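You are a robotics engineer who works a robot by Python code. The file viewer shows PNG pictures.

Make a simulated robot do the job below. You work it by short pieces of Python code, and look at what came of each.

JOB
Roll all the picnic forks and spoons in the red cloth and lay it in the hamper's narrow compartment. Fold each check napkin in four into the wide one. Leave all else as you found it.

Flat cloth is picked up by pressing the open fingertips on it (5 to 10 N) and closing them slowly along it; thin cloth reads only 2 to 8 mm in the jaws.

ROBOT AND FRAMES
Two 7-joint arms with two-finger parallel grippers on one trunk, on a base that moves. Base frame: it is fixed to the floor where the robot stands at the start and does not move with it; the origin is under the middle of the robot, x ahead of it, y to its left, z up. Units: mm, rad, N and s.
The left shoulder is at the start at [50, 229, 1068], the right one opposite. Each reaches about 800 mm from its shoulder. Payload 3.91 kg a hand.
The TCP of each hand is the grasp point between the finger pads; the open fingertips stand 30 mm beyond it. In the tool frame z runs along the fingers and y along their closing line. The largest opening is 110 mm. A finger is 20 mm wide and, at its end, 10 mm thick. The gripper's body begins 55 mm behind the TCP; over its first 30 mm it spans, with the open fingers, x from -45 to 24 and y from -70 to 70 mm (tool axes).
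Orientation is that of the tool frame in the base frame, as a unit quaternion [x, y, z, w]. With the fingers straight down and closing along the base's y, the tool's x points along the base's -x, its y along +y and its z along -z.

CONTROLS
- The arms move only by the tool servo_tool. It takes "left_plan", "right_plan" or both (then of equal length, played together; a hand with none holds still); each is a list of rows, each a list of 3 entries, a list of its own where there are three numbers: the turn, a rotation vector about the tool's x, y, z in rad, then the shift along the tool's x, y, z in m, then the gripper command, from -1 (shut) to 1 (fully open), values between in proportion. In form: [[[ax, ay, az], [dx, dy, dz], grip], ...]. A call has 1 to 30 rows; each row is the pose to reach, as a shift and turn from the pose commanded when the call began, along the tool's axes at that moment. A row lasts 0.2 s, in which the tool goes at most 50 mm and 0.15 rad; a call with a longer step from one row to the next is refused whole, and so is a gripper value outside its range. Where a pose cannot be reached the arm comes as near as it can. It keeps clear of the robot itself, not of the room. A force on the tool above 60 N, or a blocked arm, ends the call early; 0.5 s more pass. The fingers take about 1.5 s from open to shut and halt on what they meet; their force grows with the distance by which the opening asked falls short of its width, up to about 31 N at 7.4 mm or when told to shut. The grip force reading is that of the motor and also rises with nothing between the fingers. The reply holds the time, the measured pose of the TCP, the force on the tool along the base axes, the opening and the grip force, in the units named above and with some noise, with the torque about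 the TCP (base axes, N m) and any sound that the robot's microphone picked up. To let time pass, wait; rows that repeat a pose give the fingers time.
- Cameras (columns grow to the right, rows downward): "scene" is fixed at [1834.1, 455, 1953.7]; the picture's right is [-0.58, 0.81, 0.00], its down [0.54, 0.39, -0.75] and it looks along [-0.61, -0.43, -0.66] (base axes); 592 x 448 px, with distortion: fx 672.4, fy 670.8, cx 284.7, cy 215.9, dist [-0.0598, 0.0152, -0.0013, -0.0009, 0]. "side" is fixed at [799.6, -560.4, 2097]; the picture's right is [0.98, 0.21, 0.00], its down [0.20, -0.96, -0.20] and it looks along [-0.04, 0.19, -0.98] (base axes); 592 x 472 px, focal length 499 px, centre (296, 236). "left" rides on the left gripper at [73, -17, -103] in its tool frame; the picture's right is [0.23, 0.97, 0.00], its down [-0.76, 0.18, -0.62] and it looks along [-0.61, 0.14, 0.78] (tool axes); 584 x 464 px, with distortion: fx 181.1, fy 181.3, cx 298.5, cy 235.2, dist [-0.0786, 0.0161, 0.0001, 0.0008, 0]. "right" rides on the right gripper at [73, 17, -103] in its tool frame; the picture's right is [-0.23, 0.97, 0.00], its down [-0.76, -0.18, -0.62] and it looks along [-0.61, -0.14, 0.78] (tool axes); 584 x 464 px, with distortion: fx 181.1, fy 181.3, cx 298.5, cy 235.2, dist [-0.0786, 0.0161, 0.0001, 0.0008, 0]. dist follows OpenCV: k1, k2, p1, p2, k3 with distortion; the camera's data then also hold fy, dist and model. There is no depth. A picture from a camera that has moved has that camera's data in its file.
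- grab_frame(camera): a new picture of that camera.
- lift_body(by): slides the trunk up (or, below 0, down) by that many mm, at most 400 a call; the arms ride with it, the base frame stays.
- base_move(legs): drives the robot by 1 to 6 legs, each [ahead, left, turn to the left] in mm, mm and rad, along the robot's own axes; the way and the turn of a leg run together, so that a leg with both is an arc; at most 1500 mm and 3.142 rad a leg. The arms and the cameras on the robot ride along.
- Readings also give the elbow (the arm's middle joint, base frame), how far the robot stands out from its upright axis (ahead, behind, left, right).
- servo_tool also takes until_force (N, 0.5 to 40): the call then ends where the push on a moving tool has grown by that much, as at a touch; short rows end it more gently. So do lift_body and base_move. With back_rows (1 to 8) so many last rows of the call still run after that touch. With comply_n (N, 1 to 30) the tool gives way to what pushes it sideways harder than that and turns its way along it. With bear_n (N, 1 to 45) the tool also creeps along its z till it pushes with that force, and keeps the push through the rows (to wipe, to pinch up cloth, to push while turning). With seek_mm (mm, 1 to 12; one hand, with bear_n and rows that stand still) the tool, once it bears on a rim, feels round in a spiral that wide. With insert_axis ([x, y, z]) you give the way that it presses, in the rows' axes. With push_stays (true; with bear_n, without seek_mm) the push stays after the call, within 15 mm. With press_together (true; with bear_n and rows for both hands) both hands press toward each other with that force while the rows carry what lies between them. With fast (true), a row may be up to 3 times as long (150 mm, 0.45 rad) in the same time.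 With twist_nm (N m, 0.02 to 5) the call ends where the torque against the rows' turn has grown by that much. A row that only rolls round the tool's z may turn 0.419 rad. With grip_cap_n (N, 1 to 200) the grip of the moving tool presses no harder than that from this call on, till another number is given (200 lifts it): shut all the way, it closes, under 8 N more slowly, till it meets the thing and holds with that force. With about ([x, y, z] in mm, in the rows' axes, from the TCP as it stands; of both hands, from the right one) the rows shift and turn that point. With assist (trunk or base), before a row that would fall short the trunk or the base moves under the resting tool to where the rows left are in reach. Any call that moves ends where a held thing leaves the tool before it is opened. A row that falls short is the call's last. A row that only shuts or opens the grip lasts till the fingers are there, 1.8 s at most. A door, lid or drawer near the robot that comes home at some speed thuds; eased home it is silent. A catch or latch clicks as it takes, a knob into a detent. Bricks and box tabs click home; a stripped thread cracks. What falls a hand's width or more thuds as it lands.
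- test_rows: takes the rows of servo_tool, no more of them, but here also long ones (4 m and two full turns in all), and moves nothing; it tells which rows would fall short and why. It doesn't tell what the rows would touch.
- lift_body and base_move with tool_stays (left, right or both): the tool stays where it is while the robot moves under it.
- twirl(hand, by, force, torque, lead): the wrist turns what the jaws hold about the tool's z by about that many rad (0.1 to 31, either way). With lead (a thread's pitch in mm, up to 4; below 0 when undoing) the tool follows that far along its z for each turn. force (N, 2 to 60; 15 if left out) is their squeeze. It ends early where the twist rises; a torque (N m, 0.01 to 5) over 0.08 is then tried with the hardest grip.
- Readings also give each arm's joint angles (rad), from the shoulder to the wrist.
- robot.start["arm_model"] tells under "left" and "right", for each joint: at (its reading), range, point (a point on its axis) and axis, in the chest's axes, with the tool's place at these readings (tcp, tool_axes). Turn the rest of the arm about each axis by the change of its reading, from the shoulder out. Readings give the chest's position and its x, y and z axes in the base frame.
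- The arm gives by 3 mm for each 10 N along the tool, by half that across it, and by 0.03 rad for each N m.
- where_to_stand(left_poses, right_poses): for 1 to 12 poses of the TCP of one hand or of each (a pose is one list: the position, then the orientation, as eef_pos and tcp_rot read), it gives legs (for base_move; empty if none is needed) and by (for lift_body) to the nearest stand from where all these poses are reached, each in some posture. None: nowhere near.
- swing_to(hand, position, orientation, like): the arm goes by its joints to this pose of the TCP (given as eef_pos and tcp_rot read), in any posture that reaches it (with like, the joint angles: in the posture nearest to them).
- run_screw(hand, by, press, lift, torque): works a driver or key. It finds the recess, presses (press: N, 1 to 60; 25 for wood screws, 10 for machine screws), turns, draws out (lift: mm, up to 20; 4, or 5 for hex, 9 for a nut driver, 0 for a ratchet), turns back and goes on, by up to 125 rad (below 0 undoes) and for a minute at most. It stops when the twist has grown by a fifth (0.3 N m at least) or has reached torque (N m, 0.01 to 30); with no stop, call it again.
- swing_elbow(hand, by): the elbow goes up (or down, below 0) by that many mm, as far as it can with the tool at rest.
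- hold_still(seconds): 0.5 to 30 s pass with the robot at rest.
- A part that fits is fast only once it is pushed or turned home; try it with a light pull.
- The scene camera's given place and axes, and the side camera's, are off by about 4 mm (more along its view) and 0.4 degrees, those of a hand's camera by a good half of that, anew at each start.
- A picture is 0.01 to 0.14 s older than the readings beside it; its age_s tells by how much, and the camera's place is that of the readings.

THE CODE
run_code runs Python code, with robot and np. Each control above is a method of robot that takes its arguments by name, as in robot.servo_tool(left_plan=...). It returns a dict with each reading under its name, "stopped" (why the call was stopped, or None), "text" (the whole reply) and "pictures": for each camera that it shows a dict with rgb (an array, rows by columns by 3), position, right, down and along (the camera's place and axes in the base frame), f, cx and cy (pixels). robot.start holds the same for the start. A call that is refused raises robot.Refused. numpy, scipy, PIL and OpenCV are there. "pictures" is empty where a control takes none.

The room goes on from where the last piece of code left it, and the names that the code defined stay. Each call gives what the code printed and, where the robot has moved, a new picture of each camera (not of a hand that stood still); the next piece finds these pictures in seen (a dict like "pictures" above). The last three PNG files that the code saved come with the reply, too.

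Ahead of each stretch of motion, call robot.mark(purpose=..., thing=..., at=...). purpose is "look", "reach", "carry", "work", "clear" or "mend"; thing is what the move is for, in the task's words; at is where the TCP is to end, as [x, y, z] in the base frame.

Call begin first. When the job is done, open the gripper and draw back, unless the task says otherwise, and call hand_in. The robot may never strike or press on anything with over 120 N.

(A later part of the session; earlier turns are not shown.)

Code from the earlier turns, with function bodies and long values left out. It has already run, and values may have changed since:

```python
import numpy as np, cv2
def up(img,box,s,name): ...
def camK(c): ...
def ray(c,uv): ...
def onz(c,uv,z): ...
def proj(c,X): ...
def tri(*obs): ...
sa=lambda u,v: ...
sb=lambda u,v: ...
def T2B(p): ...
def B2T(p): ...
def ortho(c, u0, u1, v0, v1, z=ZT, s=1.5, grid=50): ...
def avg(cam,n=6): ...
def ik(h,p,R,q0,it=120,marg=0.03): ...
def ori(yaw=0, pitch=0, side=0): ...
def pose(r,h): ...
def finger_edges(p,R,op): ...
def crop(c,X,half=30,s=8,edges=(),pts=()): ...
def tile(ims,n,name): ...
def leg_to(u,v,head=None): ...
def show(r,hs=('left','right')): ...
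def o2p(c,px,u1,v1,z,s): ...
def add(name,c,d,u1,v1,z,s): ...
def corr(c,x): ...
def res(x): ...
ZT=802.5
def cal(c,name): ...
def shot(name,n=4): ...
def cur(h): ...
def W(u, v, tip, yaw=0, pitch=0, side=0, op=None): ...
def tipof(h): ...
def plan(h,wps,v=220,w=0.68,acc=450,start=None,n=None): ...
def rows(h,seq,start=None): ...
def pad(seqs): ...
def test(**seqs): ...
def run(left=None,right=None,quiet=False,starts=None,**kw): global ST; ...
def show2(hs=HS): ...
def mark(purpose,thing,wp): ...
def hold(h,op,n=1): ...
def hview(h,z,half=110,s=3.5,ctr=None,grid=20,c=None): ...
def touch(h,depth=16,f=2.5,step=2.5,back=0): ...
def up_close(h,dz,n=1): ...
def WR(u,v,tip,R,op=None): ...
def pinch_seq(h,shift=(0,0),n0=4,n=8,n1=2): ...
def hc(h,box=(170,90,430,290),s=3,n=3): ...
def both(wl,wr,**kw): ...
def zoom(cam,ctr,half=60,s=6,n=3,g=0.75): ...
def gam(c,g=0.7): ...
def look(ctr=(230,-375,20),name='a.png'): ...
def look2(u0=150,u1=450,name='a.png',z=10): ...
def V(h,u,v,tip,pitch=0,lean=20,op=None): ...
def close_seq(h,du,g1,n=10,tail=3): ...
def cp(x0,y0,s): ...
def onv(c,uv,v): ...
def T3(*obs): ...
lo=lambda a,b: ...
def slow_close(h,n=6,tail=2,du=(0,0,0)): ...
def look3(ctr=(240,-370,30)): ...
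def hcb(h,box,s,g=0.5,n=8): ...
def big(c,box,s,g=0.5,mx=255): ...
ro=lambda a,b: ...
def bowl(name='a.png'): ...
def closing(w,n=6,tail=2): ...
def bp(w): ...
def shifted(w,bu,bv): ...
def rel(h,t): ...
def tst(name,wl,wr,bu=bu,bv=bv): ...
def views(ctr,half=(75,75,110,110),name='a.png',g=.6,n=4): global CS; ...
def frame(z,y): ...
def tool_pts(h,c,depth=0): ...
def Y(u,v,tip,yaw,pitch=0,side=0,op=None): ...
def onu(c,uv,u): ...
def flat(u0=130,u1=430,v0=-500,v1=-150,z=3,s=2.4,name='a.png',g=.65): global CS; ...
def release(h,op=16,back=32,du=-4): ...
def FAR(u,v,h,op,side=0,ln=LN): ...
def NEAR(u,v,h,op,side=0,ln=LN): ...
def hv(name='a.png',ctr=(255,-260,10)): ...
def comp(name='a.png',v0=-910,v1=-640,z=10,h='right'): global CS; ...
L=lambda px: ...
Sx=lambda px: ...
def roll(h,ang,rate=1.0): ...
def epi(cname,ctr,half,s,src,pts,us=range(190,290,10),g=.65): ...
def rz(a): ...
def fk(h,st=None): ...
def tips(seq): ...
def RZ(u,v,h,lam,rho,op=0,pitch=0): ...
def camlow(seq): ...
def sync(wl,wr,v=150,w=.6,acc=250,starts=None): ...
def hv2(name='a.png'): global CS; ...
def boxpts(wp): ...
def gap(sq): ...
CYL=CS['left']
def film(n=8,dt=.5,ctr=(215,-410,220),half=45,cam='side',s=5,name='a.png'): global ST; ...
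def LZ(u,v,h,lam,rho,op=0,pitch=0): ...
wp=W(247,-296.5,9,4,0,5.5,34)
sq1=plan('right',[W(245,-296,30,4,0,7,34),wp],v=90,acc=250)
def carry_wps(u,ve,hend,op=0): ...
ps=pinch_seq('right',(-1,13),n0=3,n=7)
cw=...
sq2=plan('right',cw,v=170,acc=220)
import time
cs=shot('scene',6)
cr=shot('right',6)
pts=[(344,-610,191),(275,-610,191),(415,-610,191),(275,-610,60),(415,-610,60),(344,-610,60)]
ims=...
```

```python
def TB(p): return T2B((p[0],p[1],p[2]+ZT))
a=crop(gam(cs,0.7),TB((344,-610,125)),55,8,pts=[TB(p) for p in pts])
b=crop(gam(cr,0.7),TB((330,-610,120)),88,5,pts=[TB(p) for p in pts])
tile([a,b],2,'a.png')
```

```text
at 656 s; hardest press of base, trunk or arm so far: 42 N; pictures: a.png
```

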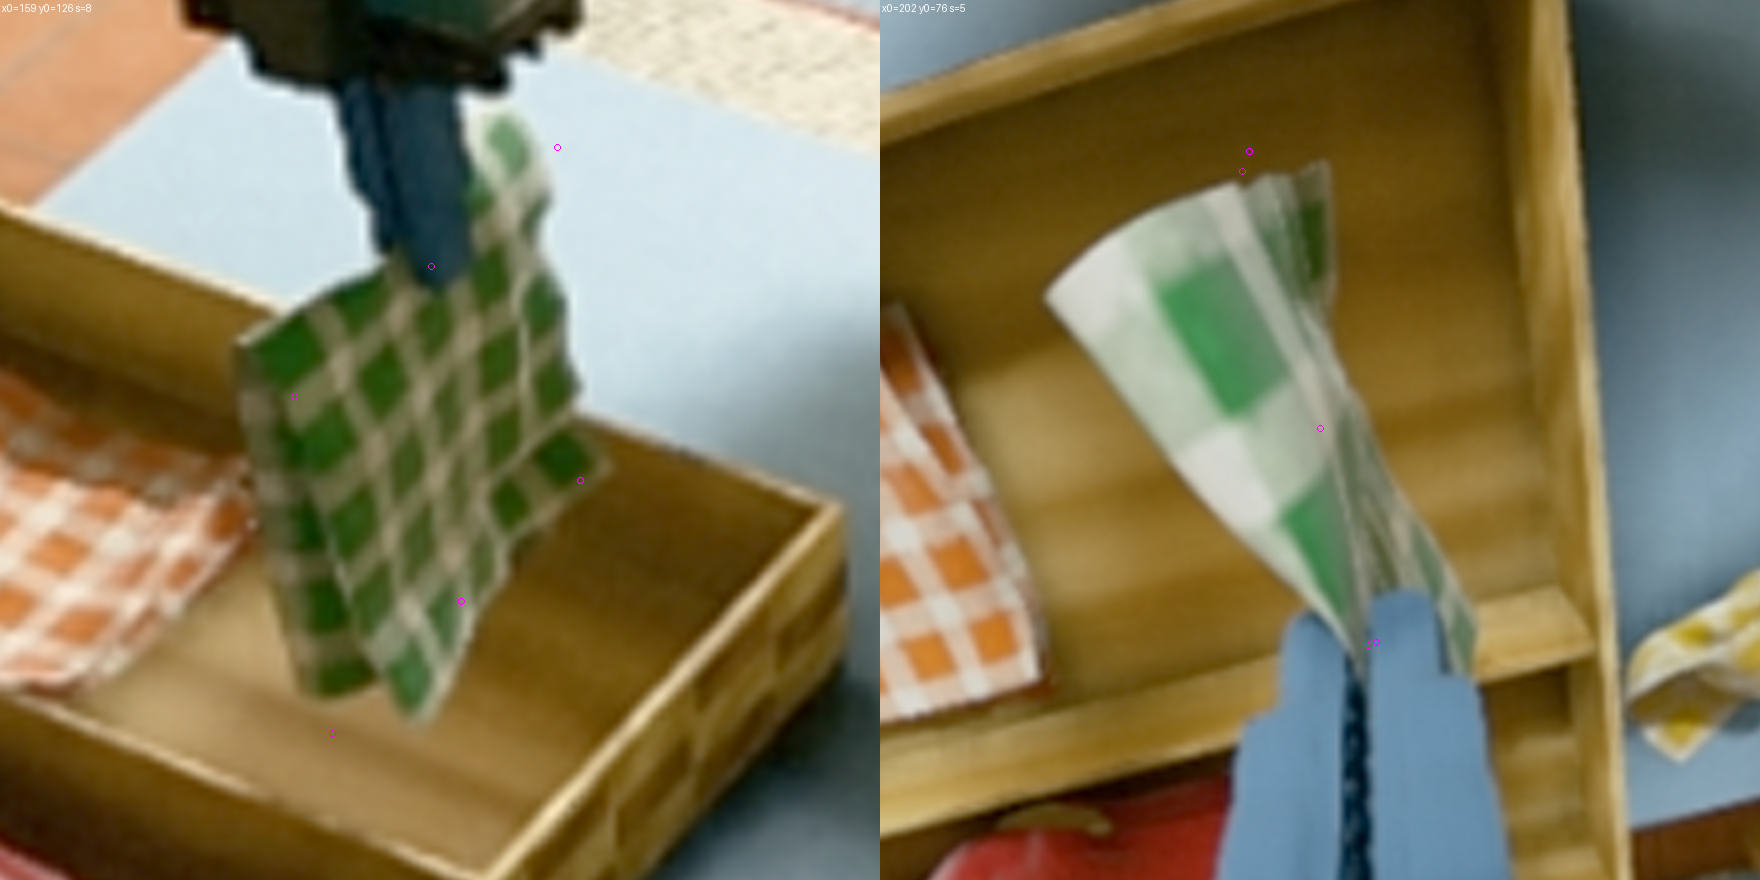

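```python
ve=-762
cw=[W(344,ve+150,150,0,0,8,0),W(344,ve+141,128,0,0,10,0),W(344,ve+93,104,0,0,12,0),W(344,ve+41,65,0,0,13,0),W(344,ve+12,39,0,0,13,0),W(344,ve,28,0,0,13,0)]
sq2=plan('right',cw,v=95,acc=200)
print(len(sq2)); test(right=sq2); print(tips(sq2))
mark('carry','green check napkin',cw[-1])
run(right=sq2)
comp('a.png',v0=-910,v1=-520,z=10,h='right')
```

```text
15
15 rows: every row is in reach
[[ 344.57 -610.64  184.08]
 [ 344.2  -611.01  168.65]
 [ 344.   -611.94  150.92]
 [ 344.   -616.99  134.27]
 [ 344.   -628.62  121.67]
 [ 344.   -644.58  114.48]
 [ 344.   -660.92  108.11]
 [ 344.   -676.23   99.44]
 [ 344.   -690.72   89.24]
 [ 344.   -704.71   78.35]
 [ 344.   -718.42   67.13]
 [ 344.   -731.96   55.52]
 [ 344.   -745.12   43.46]
 [ 344.   -756.56   33.01]
 [ 344.   -762.     28.  ]]
t 659.1 stopped: None ["right joints allow a turn about the tool's z of: [6.109, 0.0]", 'hardest press of base, trunk or arm so far: 42 N', 'stops so far: 1']
  right tip [ 343.  -761.2   28.3] z [-0.    0.23 -0.97] y [-0.    0.97  0.23] F [ 0.1 -0.5 -0.2] op 2.6 gf 31.6 q [ 1.51  0.84 -1.76  1.14 -1.28  1.28 -2.91]
at 659 s; hardest press of base, trunk or arm so far: 42 N; pictures: scene, right, side, a.png
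```

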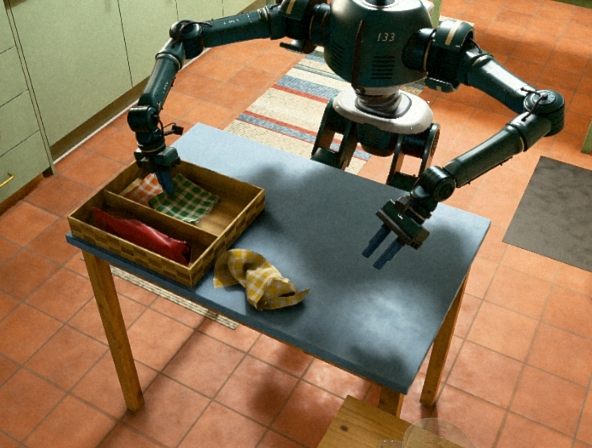

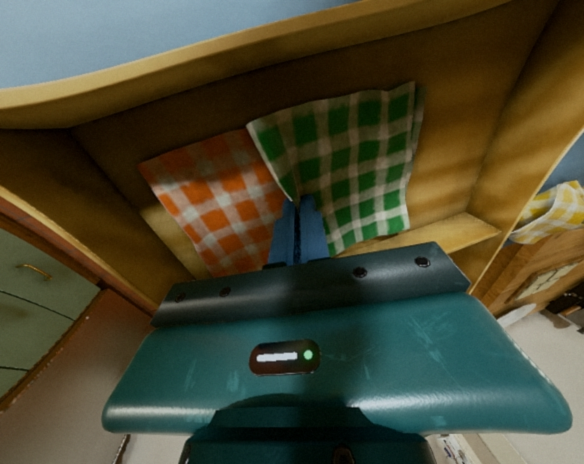

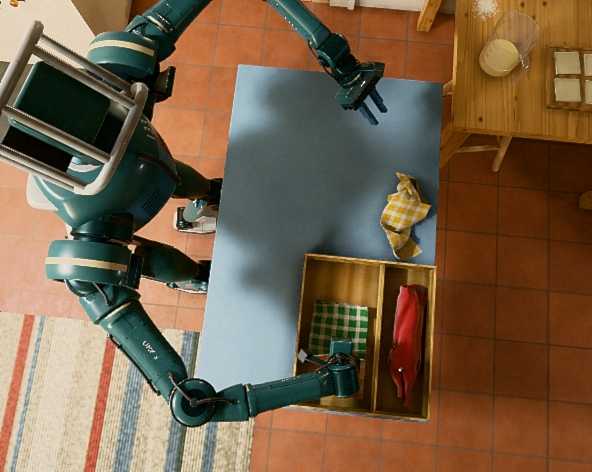

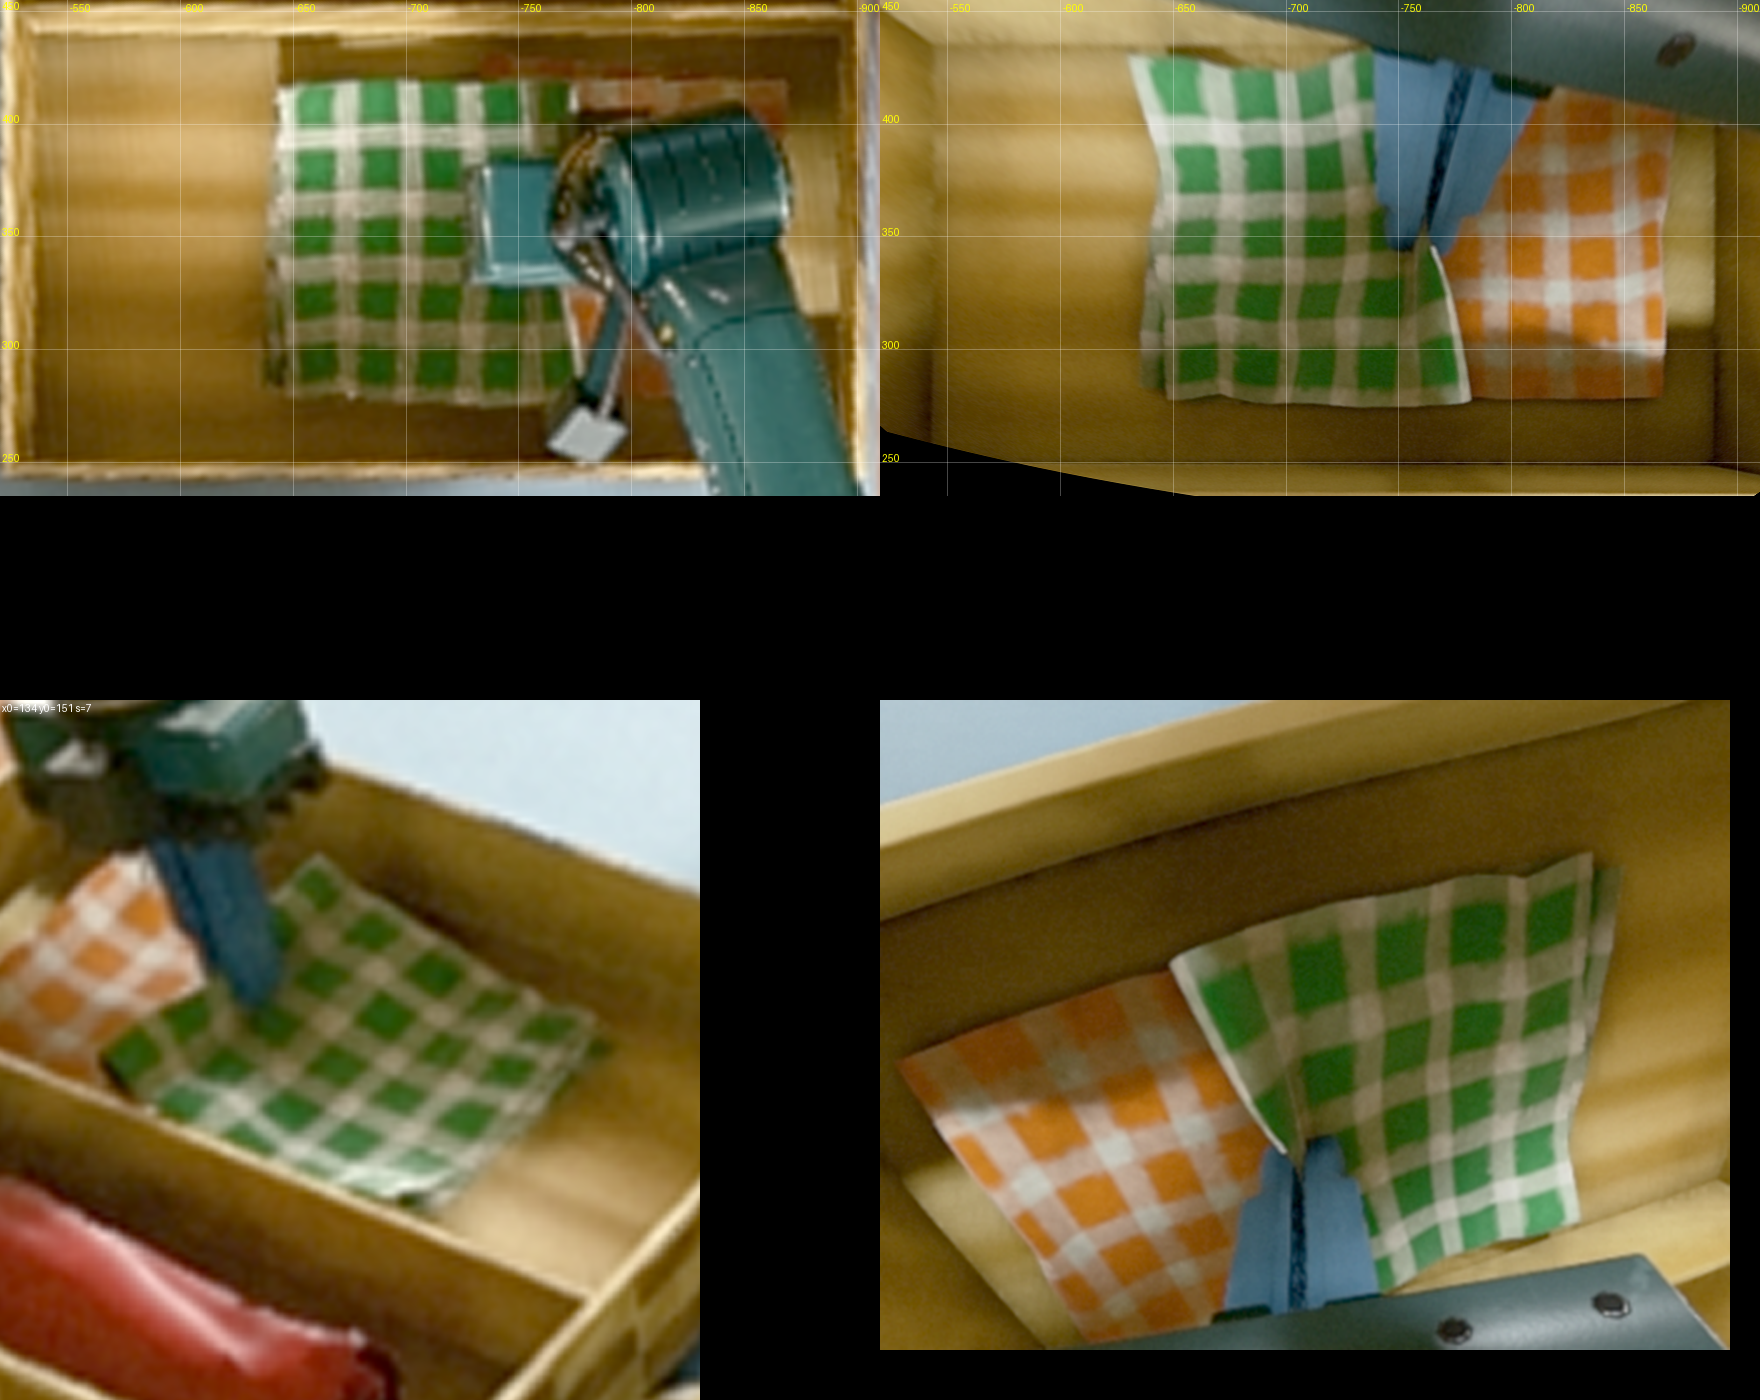

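```python
cl=shot('left',8); cs=shot('scene',8); cd=shot('side',8)
P0=(464,-284,29)
a=crop(gam(cl,0.7),TB((485,-300,25)),42,10,pts=[TB((460.5,-272,29))])
b=crop(gam(cs,0.7),TB((490,-320,25)),32,13,pts=[TB(P0)])
c=crop(gam(cd,0.7),TB((490,-320,25)),28,15,pts=[TB(P0)])
d=crop(gam(CYL,0.7),TB((485,-300,25)),42,10,pts=[TB((460.5,-272,29))])
tile([a,b,c,d],2,'a.png')
print(B2T(CYL['position']),B2T(cl['position']))
```

```text
[ 370.16 -129.12 1052.3 ] [ 369.55 -128.25 1053.3 ]
at 659 s; hardest press of base, trunk or arm so far: 42 N; pictures: a.png
```

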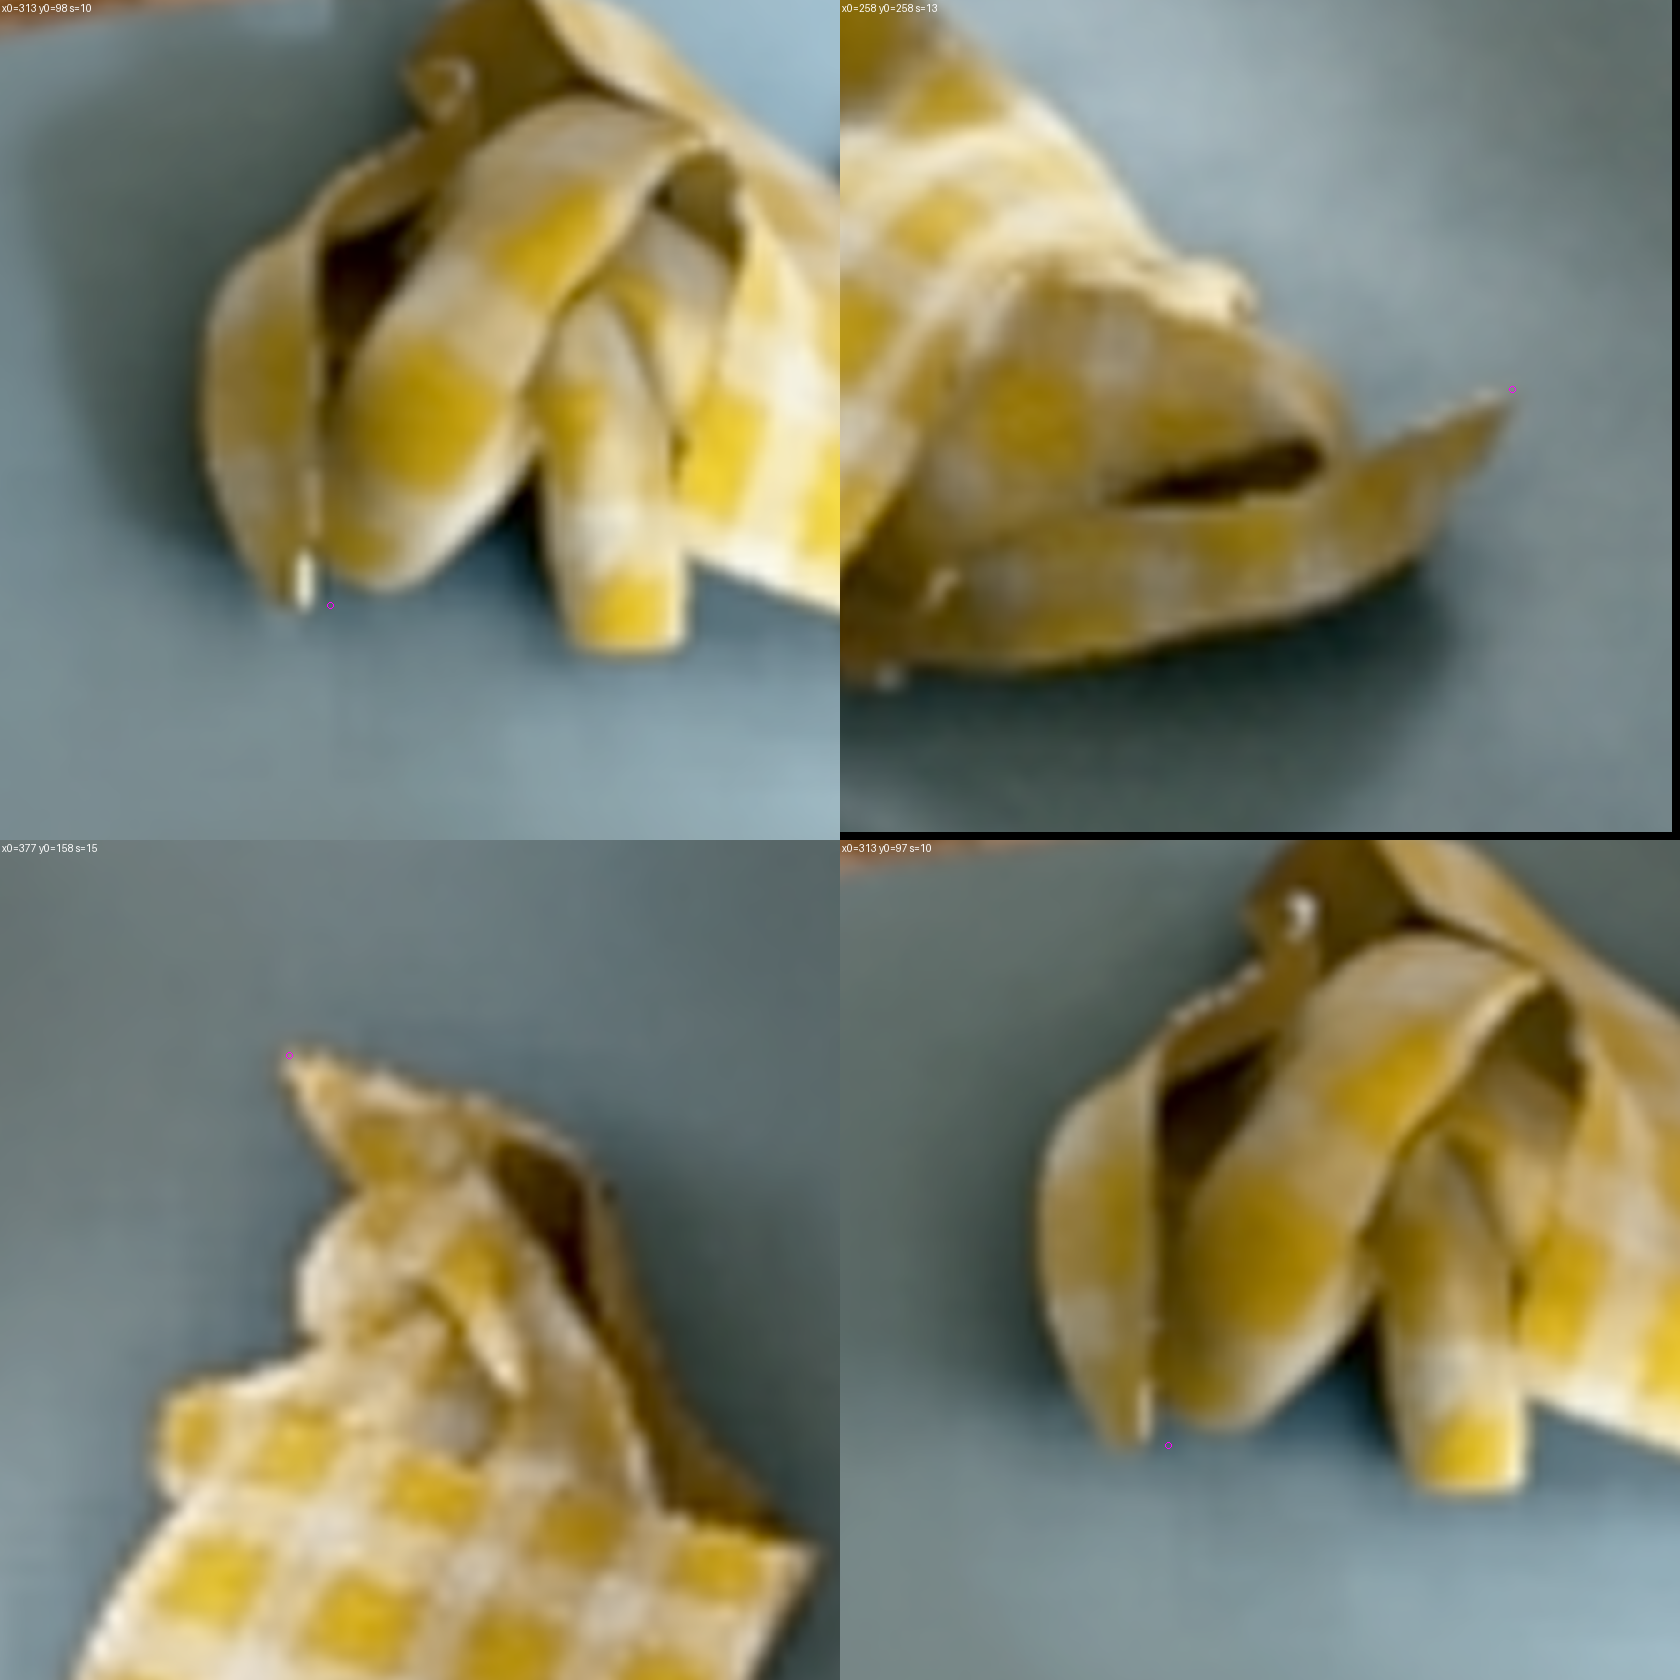

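```python
print(np.round(V('left',215,-370,440)[1],2)); print(np.round(V('right',215,-520,205,0,88,44)[1],2)); print(np.round(V('right',215,-520,205,0,26,44)[1],2))
A=cp(313,98,10); B=cp(258,258,13); C=cp(377,158,15)
print('corner scene/side',T3((cs,B(1510-840,398)),(cd,C(290,1055-840))))
print('corner L/scene',T3((cs,B(1510-840,398)),(cl,A(303,608))))
print('L ray at h29',B2T(onz(cl,A(303,608),ZT+29)))
print('top bend L/side',T3((cl,A(322,215)),(cd,C(585,1145-840))))
r0=[W(343.5,-761.5-8*k,28-2*k,0,0,13,2.6+31*k) for k in (0.12,0.3,0.5,0.7,0.88,1.0,1.0)]
wr=[W(343,-771,70,0,0,12,34),W(335,-750,140,0,0,12,36),W(290,-660,200,35,0,20,40)]
print(np.round(W(290,-660,200,35,0,20,40)[1],2))
```

```text
[[-0.   -1.   -0.  ]
 [-0.94  0.   -0.34]
 [ 0.34 -0.   -0.94]]
[[-0.    1.   -0.  ]
 [ 0.03  0.    1.  ]
 [ 1.    0.   -0.03]]
[[-0.    1.    0.  ]
 [ 0.9   0.    0.44]
 [ 0.44  0.   -0.9 ]]
corner scene/side (array([ 464.5, -283.8,   27.8]), [0.4, 0.4])
corner L/scene (array([ 464.1, -279.4,   22.5]), [6.4, 6.4])
L ray at h29 [ 461.16 -267.88  831.5 ]
top bend L/side (array([ 517.4, -295.2,   29.8]), [0.8, 0.8])
[[-0.82 -0.57 -0.  ]
 [-0.54  0.77  0.34]
 [-0.2   0.28 -0.94]]
at 659 s; hardest press of base, trunk or arm so far: 42 N; pictures: none, as the robot has not moved
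```

```python
RY2=frame((0.61,-0.37,-0.70),(-0.36,-0.91,0.18))
print(np.round(RY2,2))
wr=[W(343,-771,70,0,0,12,34),W(335,-755,130,0,0,14,36)]
sqa=r0+plan('right',wr,v=150,acc=350,start=r0[-1])
wr2=[W(300,-690,190,25,0,25,40),WR(240,-590,210,frame((0.1,0.85,-0.5),(1,0,0.1)),44),V('right',215,-520,205,0,88,44)]
wl2=[WR(425,-225,80,RY2,26),WR(446,-259,47,RY2,24)]
sqb=plan('right',wr2,v=200,w=0.68,acc=400,start=wr[-1])
print(len(sqa),len(sqb)); test(right=sqa+sqb)
sql=plan('left',wl2,v=110,acc=250); test(left=sql)
print(np.round(W(300,-690,190,25,0,25,40)[1],2))
mark('clear','green check napkin',wr[-1])
run(right=sqa)
comp('a.png',v0=-910,v1=-520,z=12,h='right')
```

```text
[[ 0.71 -0.36  0.61]
 [-0.14 -0.92 -0.37]
 [ 0.69  0.17 -0.7 ]]
13 24
37 rows: every row is in reach
7 rows: every row is in reach
[[-0.91 -0.42  0.  ]
 [-0.38  0.82  0.42]
 [-0.18  0.38 -0.91]]
t 662.1 stopped: None ["right joints allow a turn about the tool's z of: [5.934, -0.175]", 'hardest press of base, trunk or arm so far: 42 N', 'stops so far: 1']
  right tip [ 335.6 -755.1  129.5] z [-0.    0.24 -0.97] y [-0.    0.97  0.24] F [ 0.3 -0.6 -0.4] op 36.4 gf 0.0 q [ 1.69  0.9  -1.72  1.23 -1.25  1.47 -2.83]
at 662 s; hardest press of base, trunk or arm so far: 42 N; pictures: scene, right, side, a.png
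```

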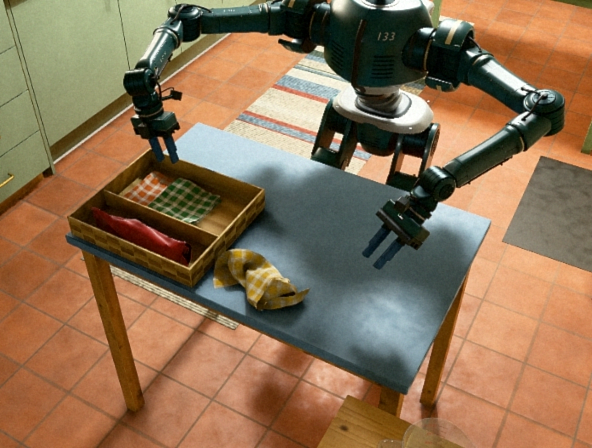

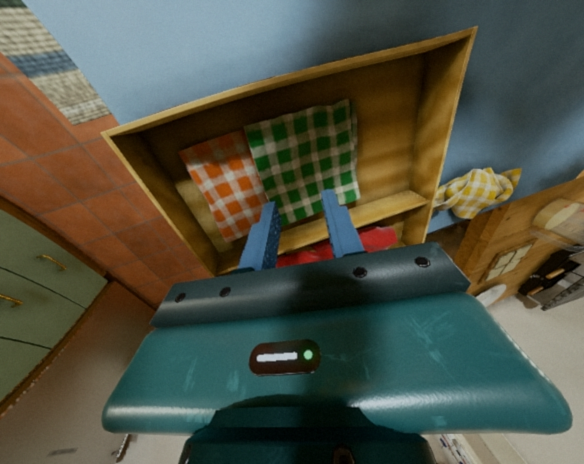

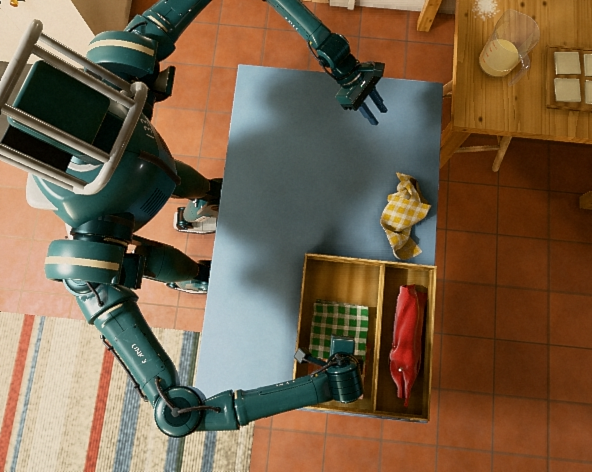

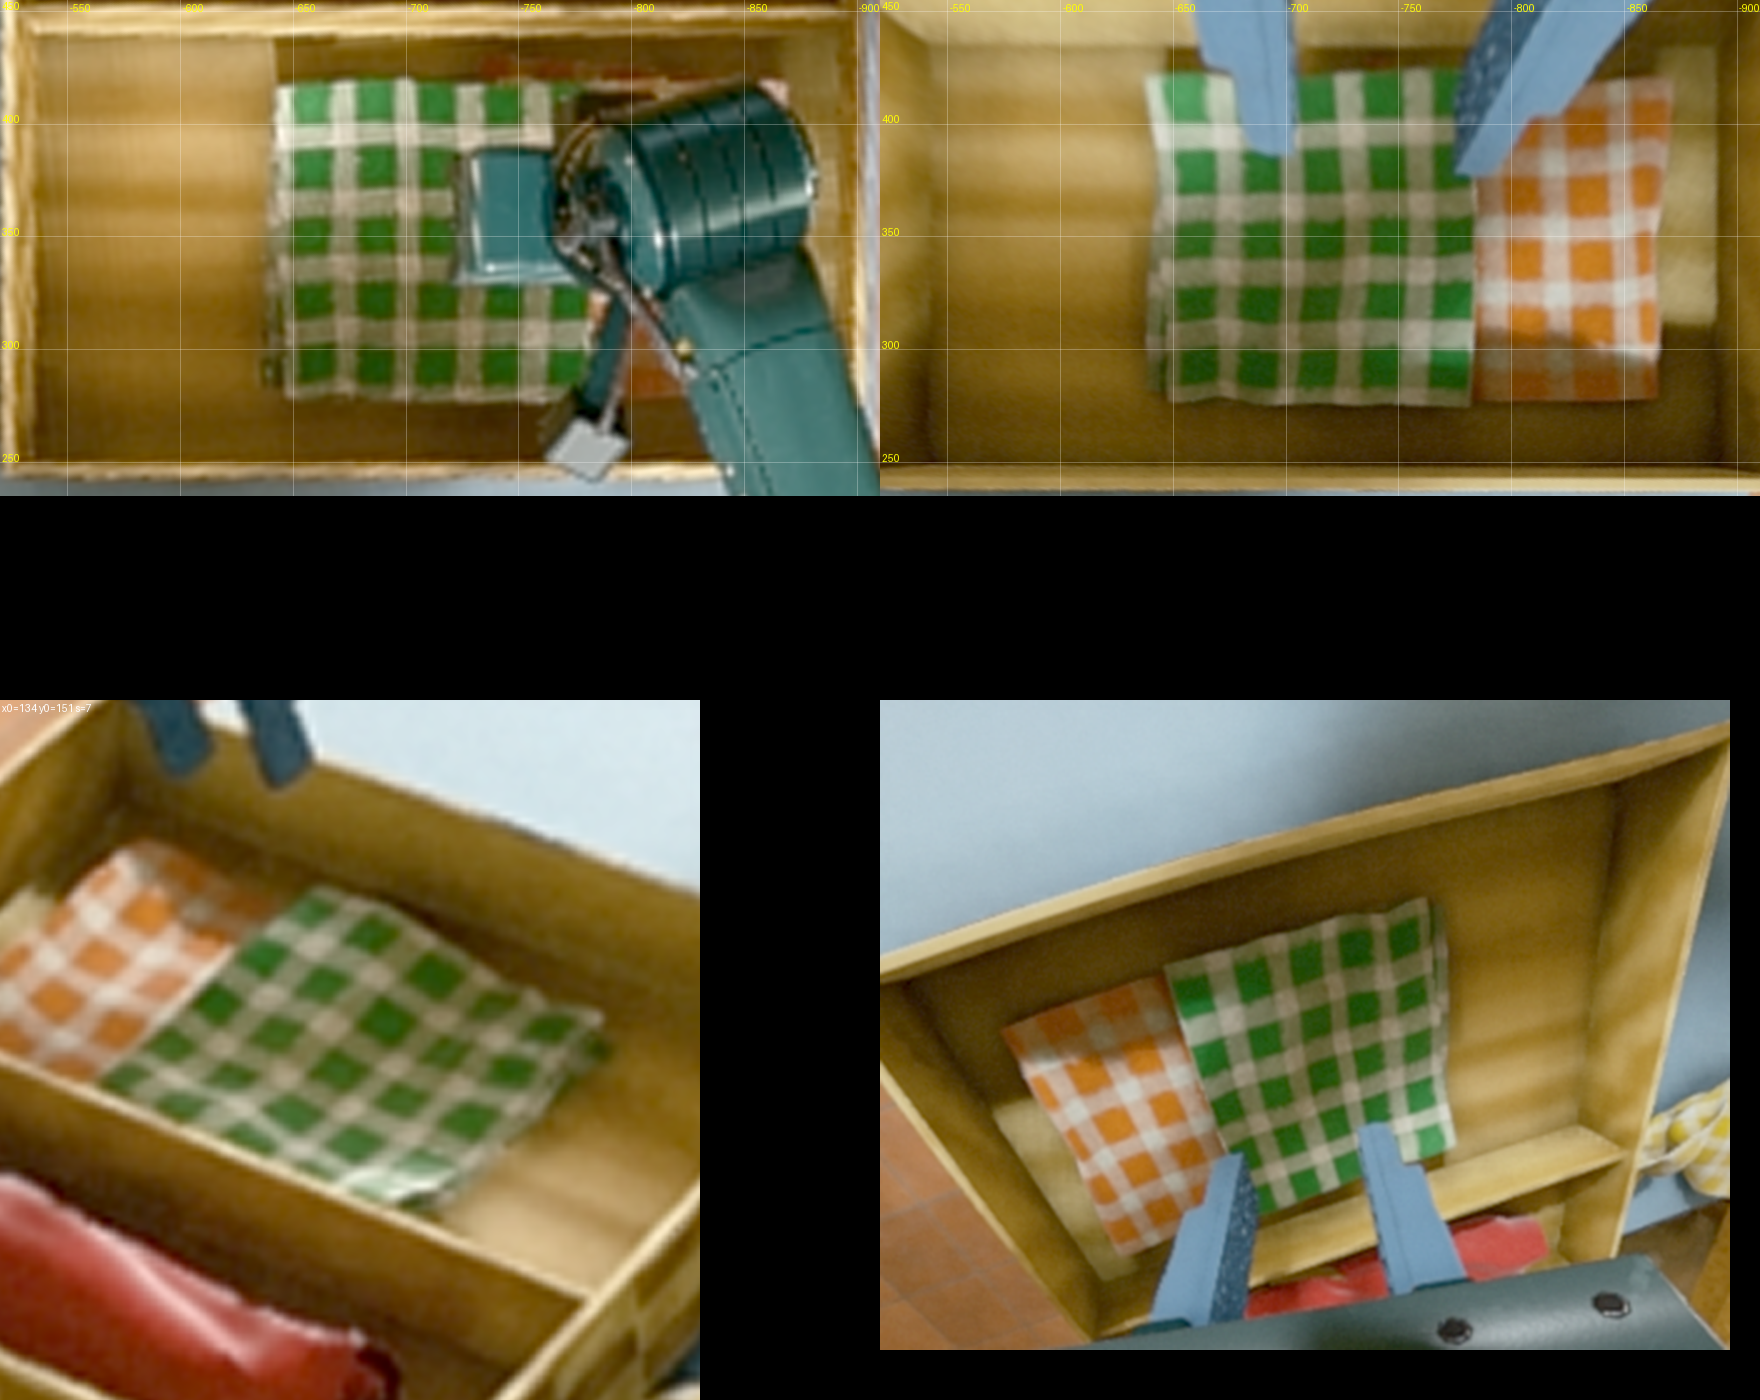

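```python
wr2=[W(305,-705,175,-35,0,18,40),V('right',245,-600,205,0,52,44),V('right',215,-520,205,0,88,44)]
sqb=plan('right',wr2,v=200,w=0.7,acc=400)
sql=plan('left',wl2,v=110,acc=250)
print(len(sqb),len(sql))
test(left=sql,right=sqb)
print(camlow(sqb))
mark('reach','yellow check napkin',wl2[-1])
run(left=sql,right=sqb)
print(fk('right')[3:6] if False else '')
cl2=shot('left',8); cs=shot('scene',8); cd=shot('side',8)
tp=tipof('left'); print(tp)
a=crop(gam(cl2,0.7),TB((461,-268,29)),50,9,pts=[TB((461,-268,29))])
b=crop(gam(cs,0.7),TB((470,-290,30)),32,13,pts=[TB(P0)])
c=crop(gam(cd,0.7),TB((470,-290,30)),28,15,pts=[TB(P0)])
tile([a,b,c],2,'a.png')
```

```text
19 7
19 rows: every row is in reach
[(197, 197), (204, 204), (213, 213), (221, 221), (227, 227), (228, 228), (227, 227), (226, 226), (225, 225), (225, 254), (224, 246), (223, 238), (222, 228), (215, 215), (202, 202), (189, 189), (176, 176), (167, 167), (163, 163)]
t 666.4 stopped: None ["left joints allow a turn about the tool's z of: [4.014, -2.618]", "right joints allow a turn about the tool's z of: [5.411, -1.92]", 'hardest press of base, trunk or arm so far: 42 N', 'stops so far: 1']
  left tip [ 446.4 -258.6   46.7] z [ 0.61 -0.37 -0.7 ] y [-0.36 -0.92  0.17] F [-0.2 -0.3  1.6] op 24.7 gf 0.0 q [ 1.56  0.7  -1.96  1.41 -1.81  0.4   0.63]
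  right tip [ 215.8 -520.3  205. ] z [-0.    1.   -0.03] y [ 1.  0. -0.] F [ 0.1 -3.1  0.1] op 42.4 gf 0.0 q [ 1.22  1.1  -1.5   1.83 -0.08  0.84 -1.81]

[ 446.39 -258.56   46.73]
at 666 s; hardest press of base, trunk or arm so far: 42 N; pictures: scene, right, left, side, a.png
```

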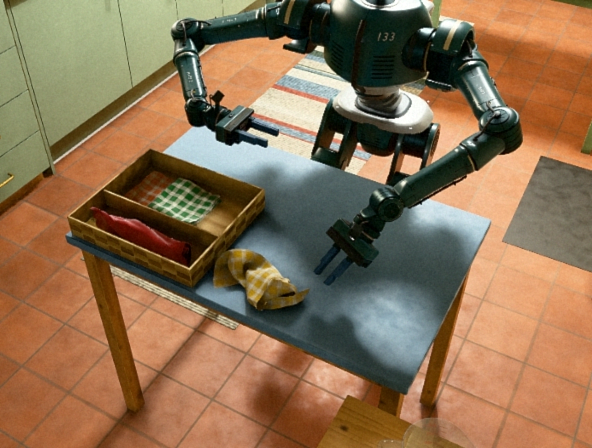

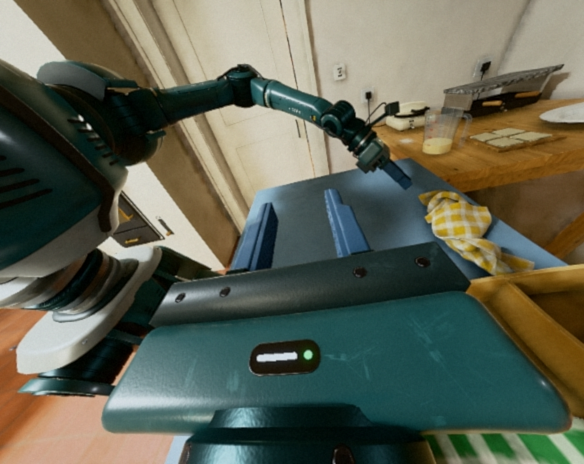

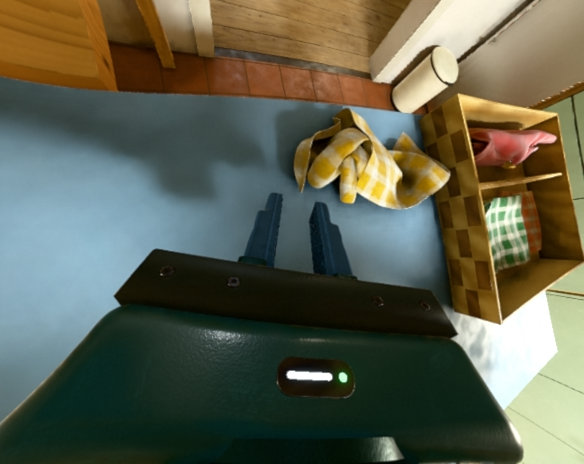

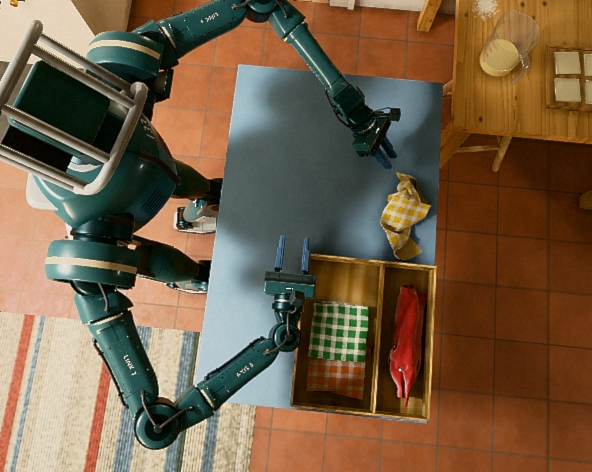

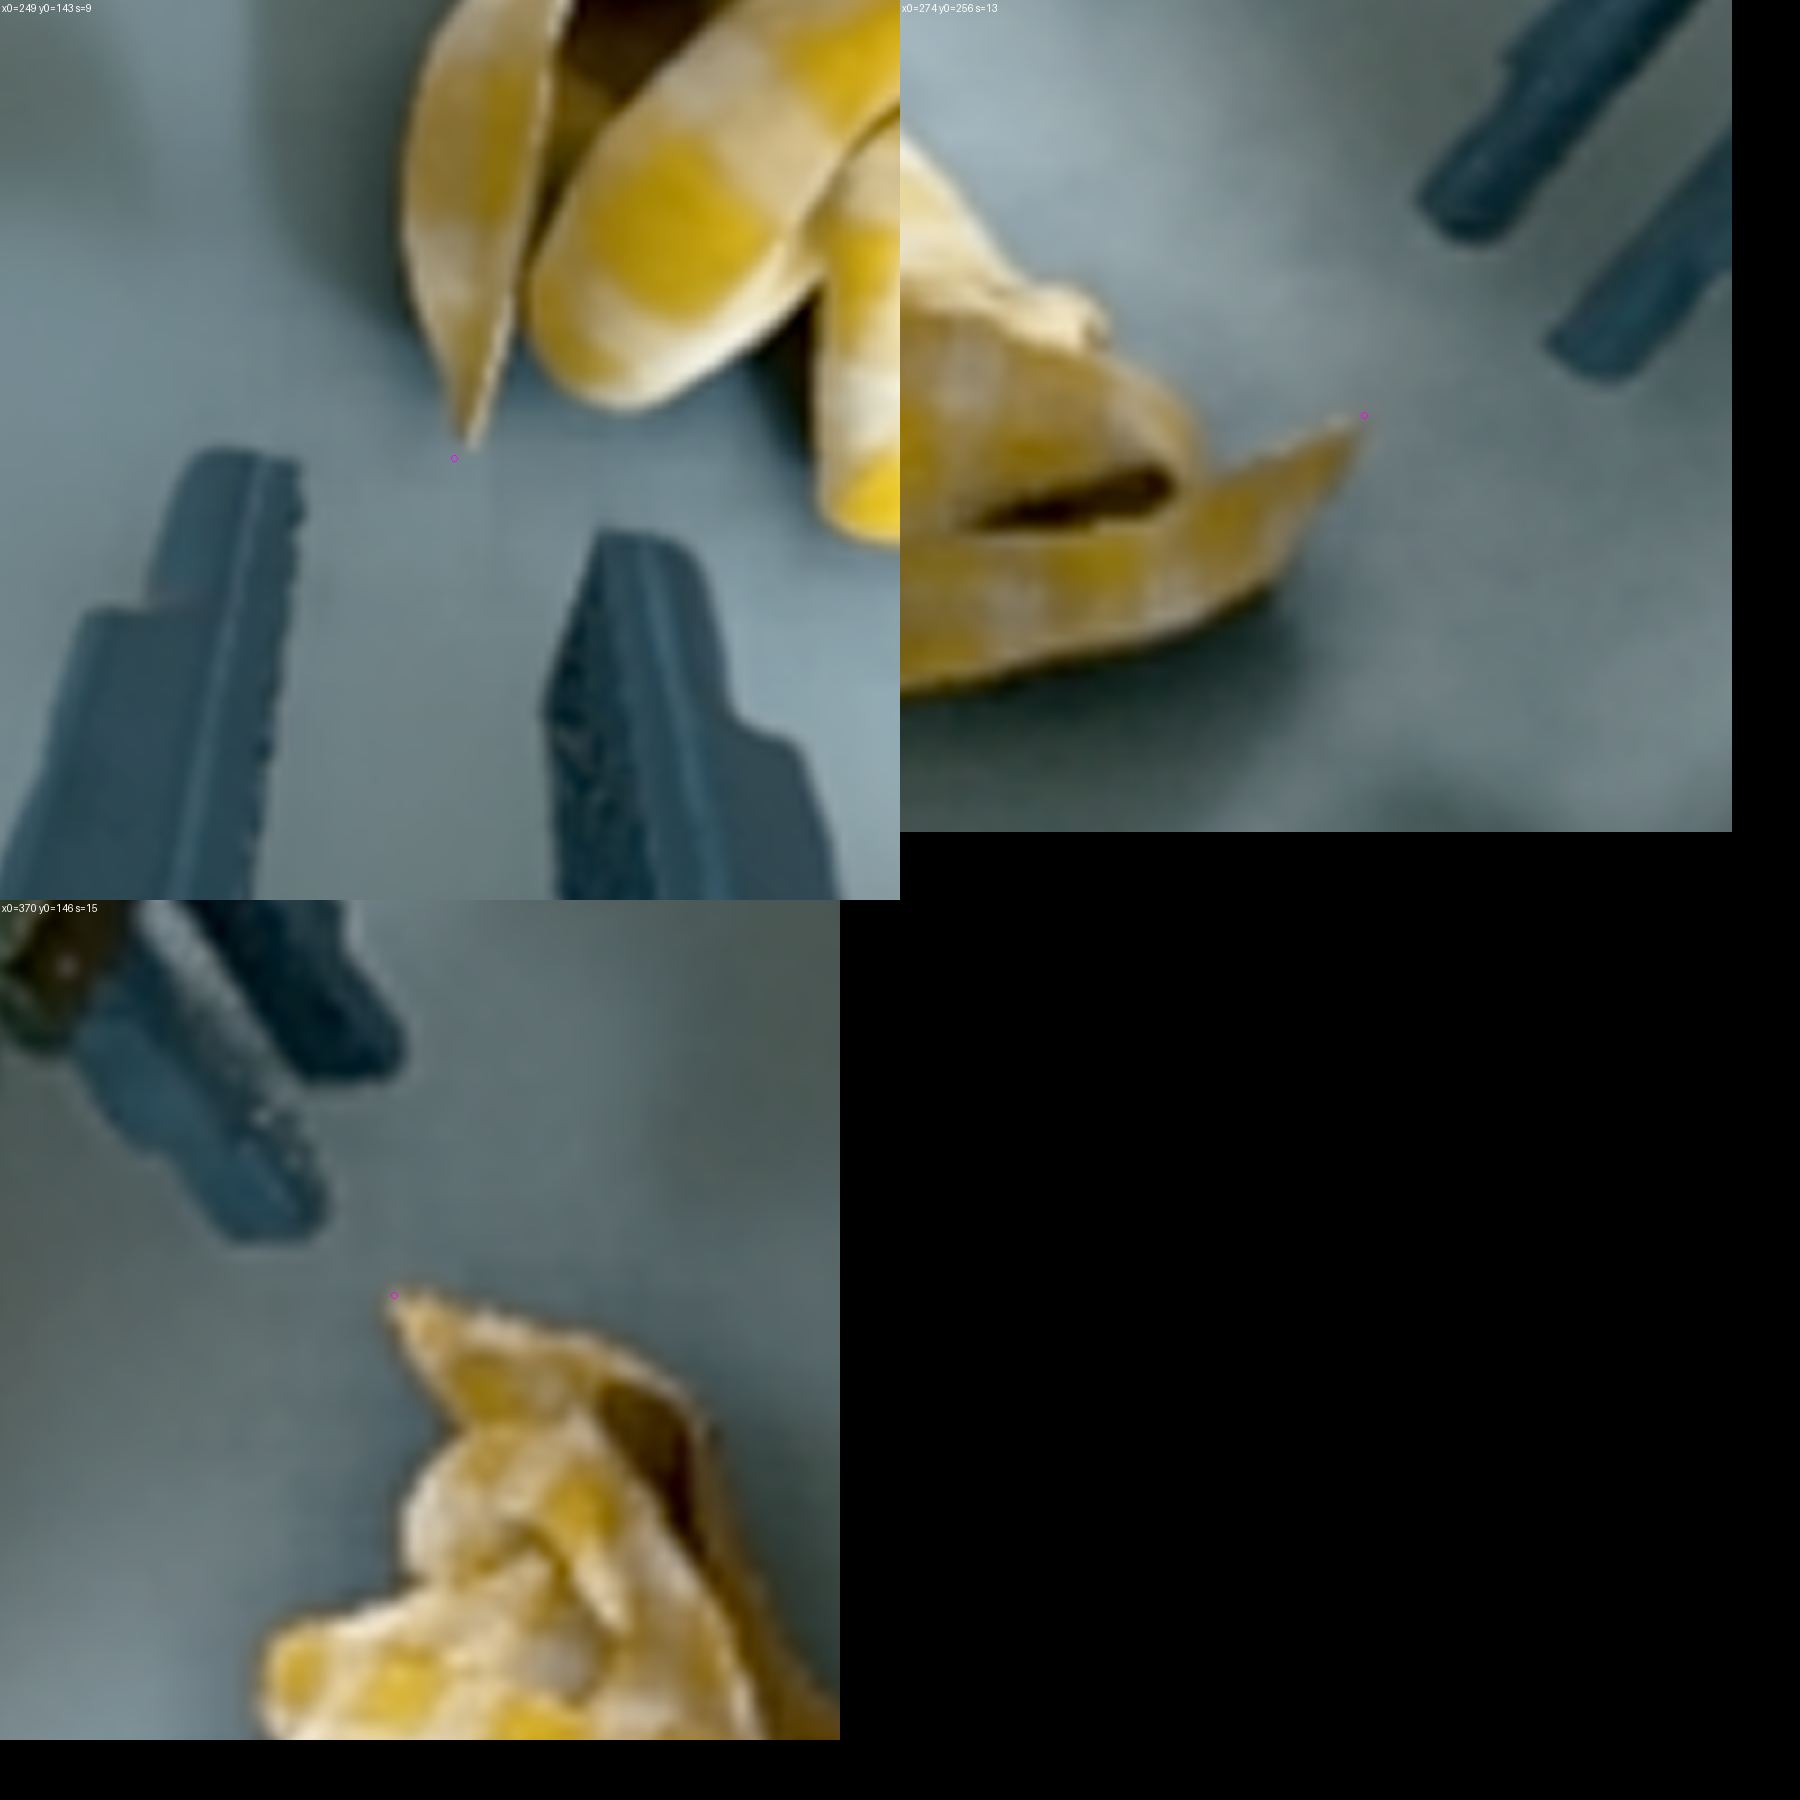

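```python
A2=cp(249,143,9);B2=cp(274,256,13);C2=cp(370,146,15)
f1=T3((cs,B2(553,222)),(cd,C2(280,325)))[0]; f2=T3((cs,B2(683,362)),(cd,C2(358,168)))[0]
co=T3((cs,B2(462,424)),(cd,C2(395,395)))[0]
mid=(f1+f2)/2
print(f1,f2,mid,co, 'rel tool',RY2.T@(co-mid))
print('L/L',T3((cl,A(303,608)),(cl2,A2(472,450))), 'flap bend', T3((cl,A(318,250)),(cl2,A2(562,10))))
```

```text
[ 438.4 -281.8   55. ] [ 451.4 -249.7   48.9] [ 444.9  -265.75   51.95] [ 464.5 -283.8   27.8] rel tool [-0.27  5.37 35.56]
L/L (array([ 464. , -273.1,   21.2]), [0.5, 0.5]) flap bend (array([ 504.7, -284.2,   40.8]), [1.1, 1.1])
at 666 s; hardest press of base, trunk or arm so far: 42 N; pictures: none, as the robot has not moved
```

```python
t0=np.array([446,-259,47.])
p1=t0+RY2@np.array([2,3.5,25]); p2=t0+RY2@np.array([3,3.5,53])
print(p1,p2)
w1=WR(*p1,RY2,21); w2=WR(*p2,RY2,20)
sq=plan('left',[w1,w2],v=55,acc=200)
mark('reach','yellow check napkin',w2)
run(left=sq,until_force=5)
hv2('b.png')
cs=shot('scene',6); cd=shot('side',6)
b=crop(gam(cs,0.7),TB((470,-290,30)),32,13)
c=crop(gam(cd,0.7),TB((470,-290,30)),28,15)
tile([b,c],2,'a.png')
```

```text
[ 461.43 -271.75   31.49] [ 479.22 -282.26   12.57]
t 669.5 stopped: None ["left joints allow a turn about the tool's z of: [3.491, -2.618]", 'hardest press of base, trunk or arm so far: 42 N', 'stops so far: 1']
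  left tip [ 478.8 -281.7   12.3] z [ 0.61 -0.37 -0.7 ] y [-0.35 -0.92  0.18] F [-0.4 -0.3  1.5] op 21.8 gf 0.1 q [ 1.45  0.54 -1.93  1.17 -1.67  0.36  0.48]
at 670 s; hardest press of base, trunk or arm so far: 42 N; pictures: scene, left, side, b.png, a.png
```

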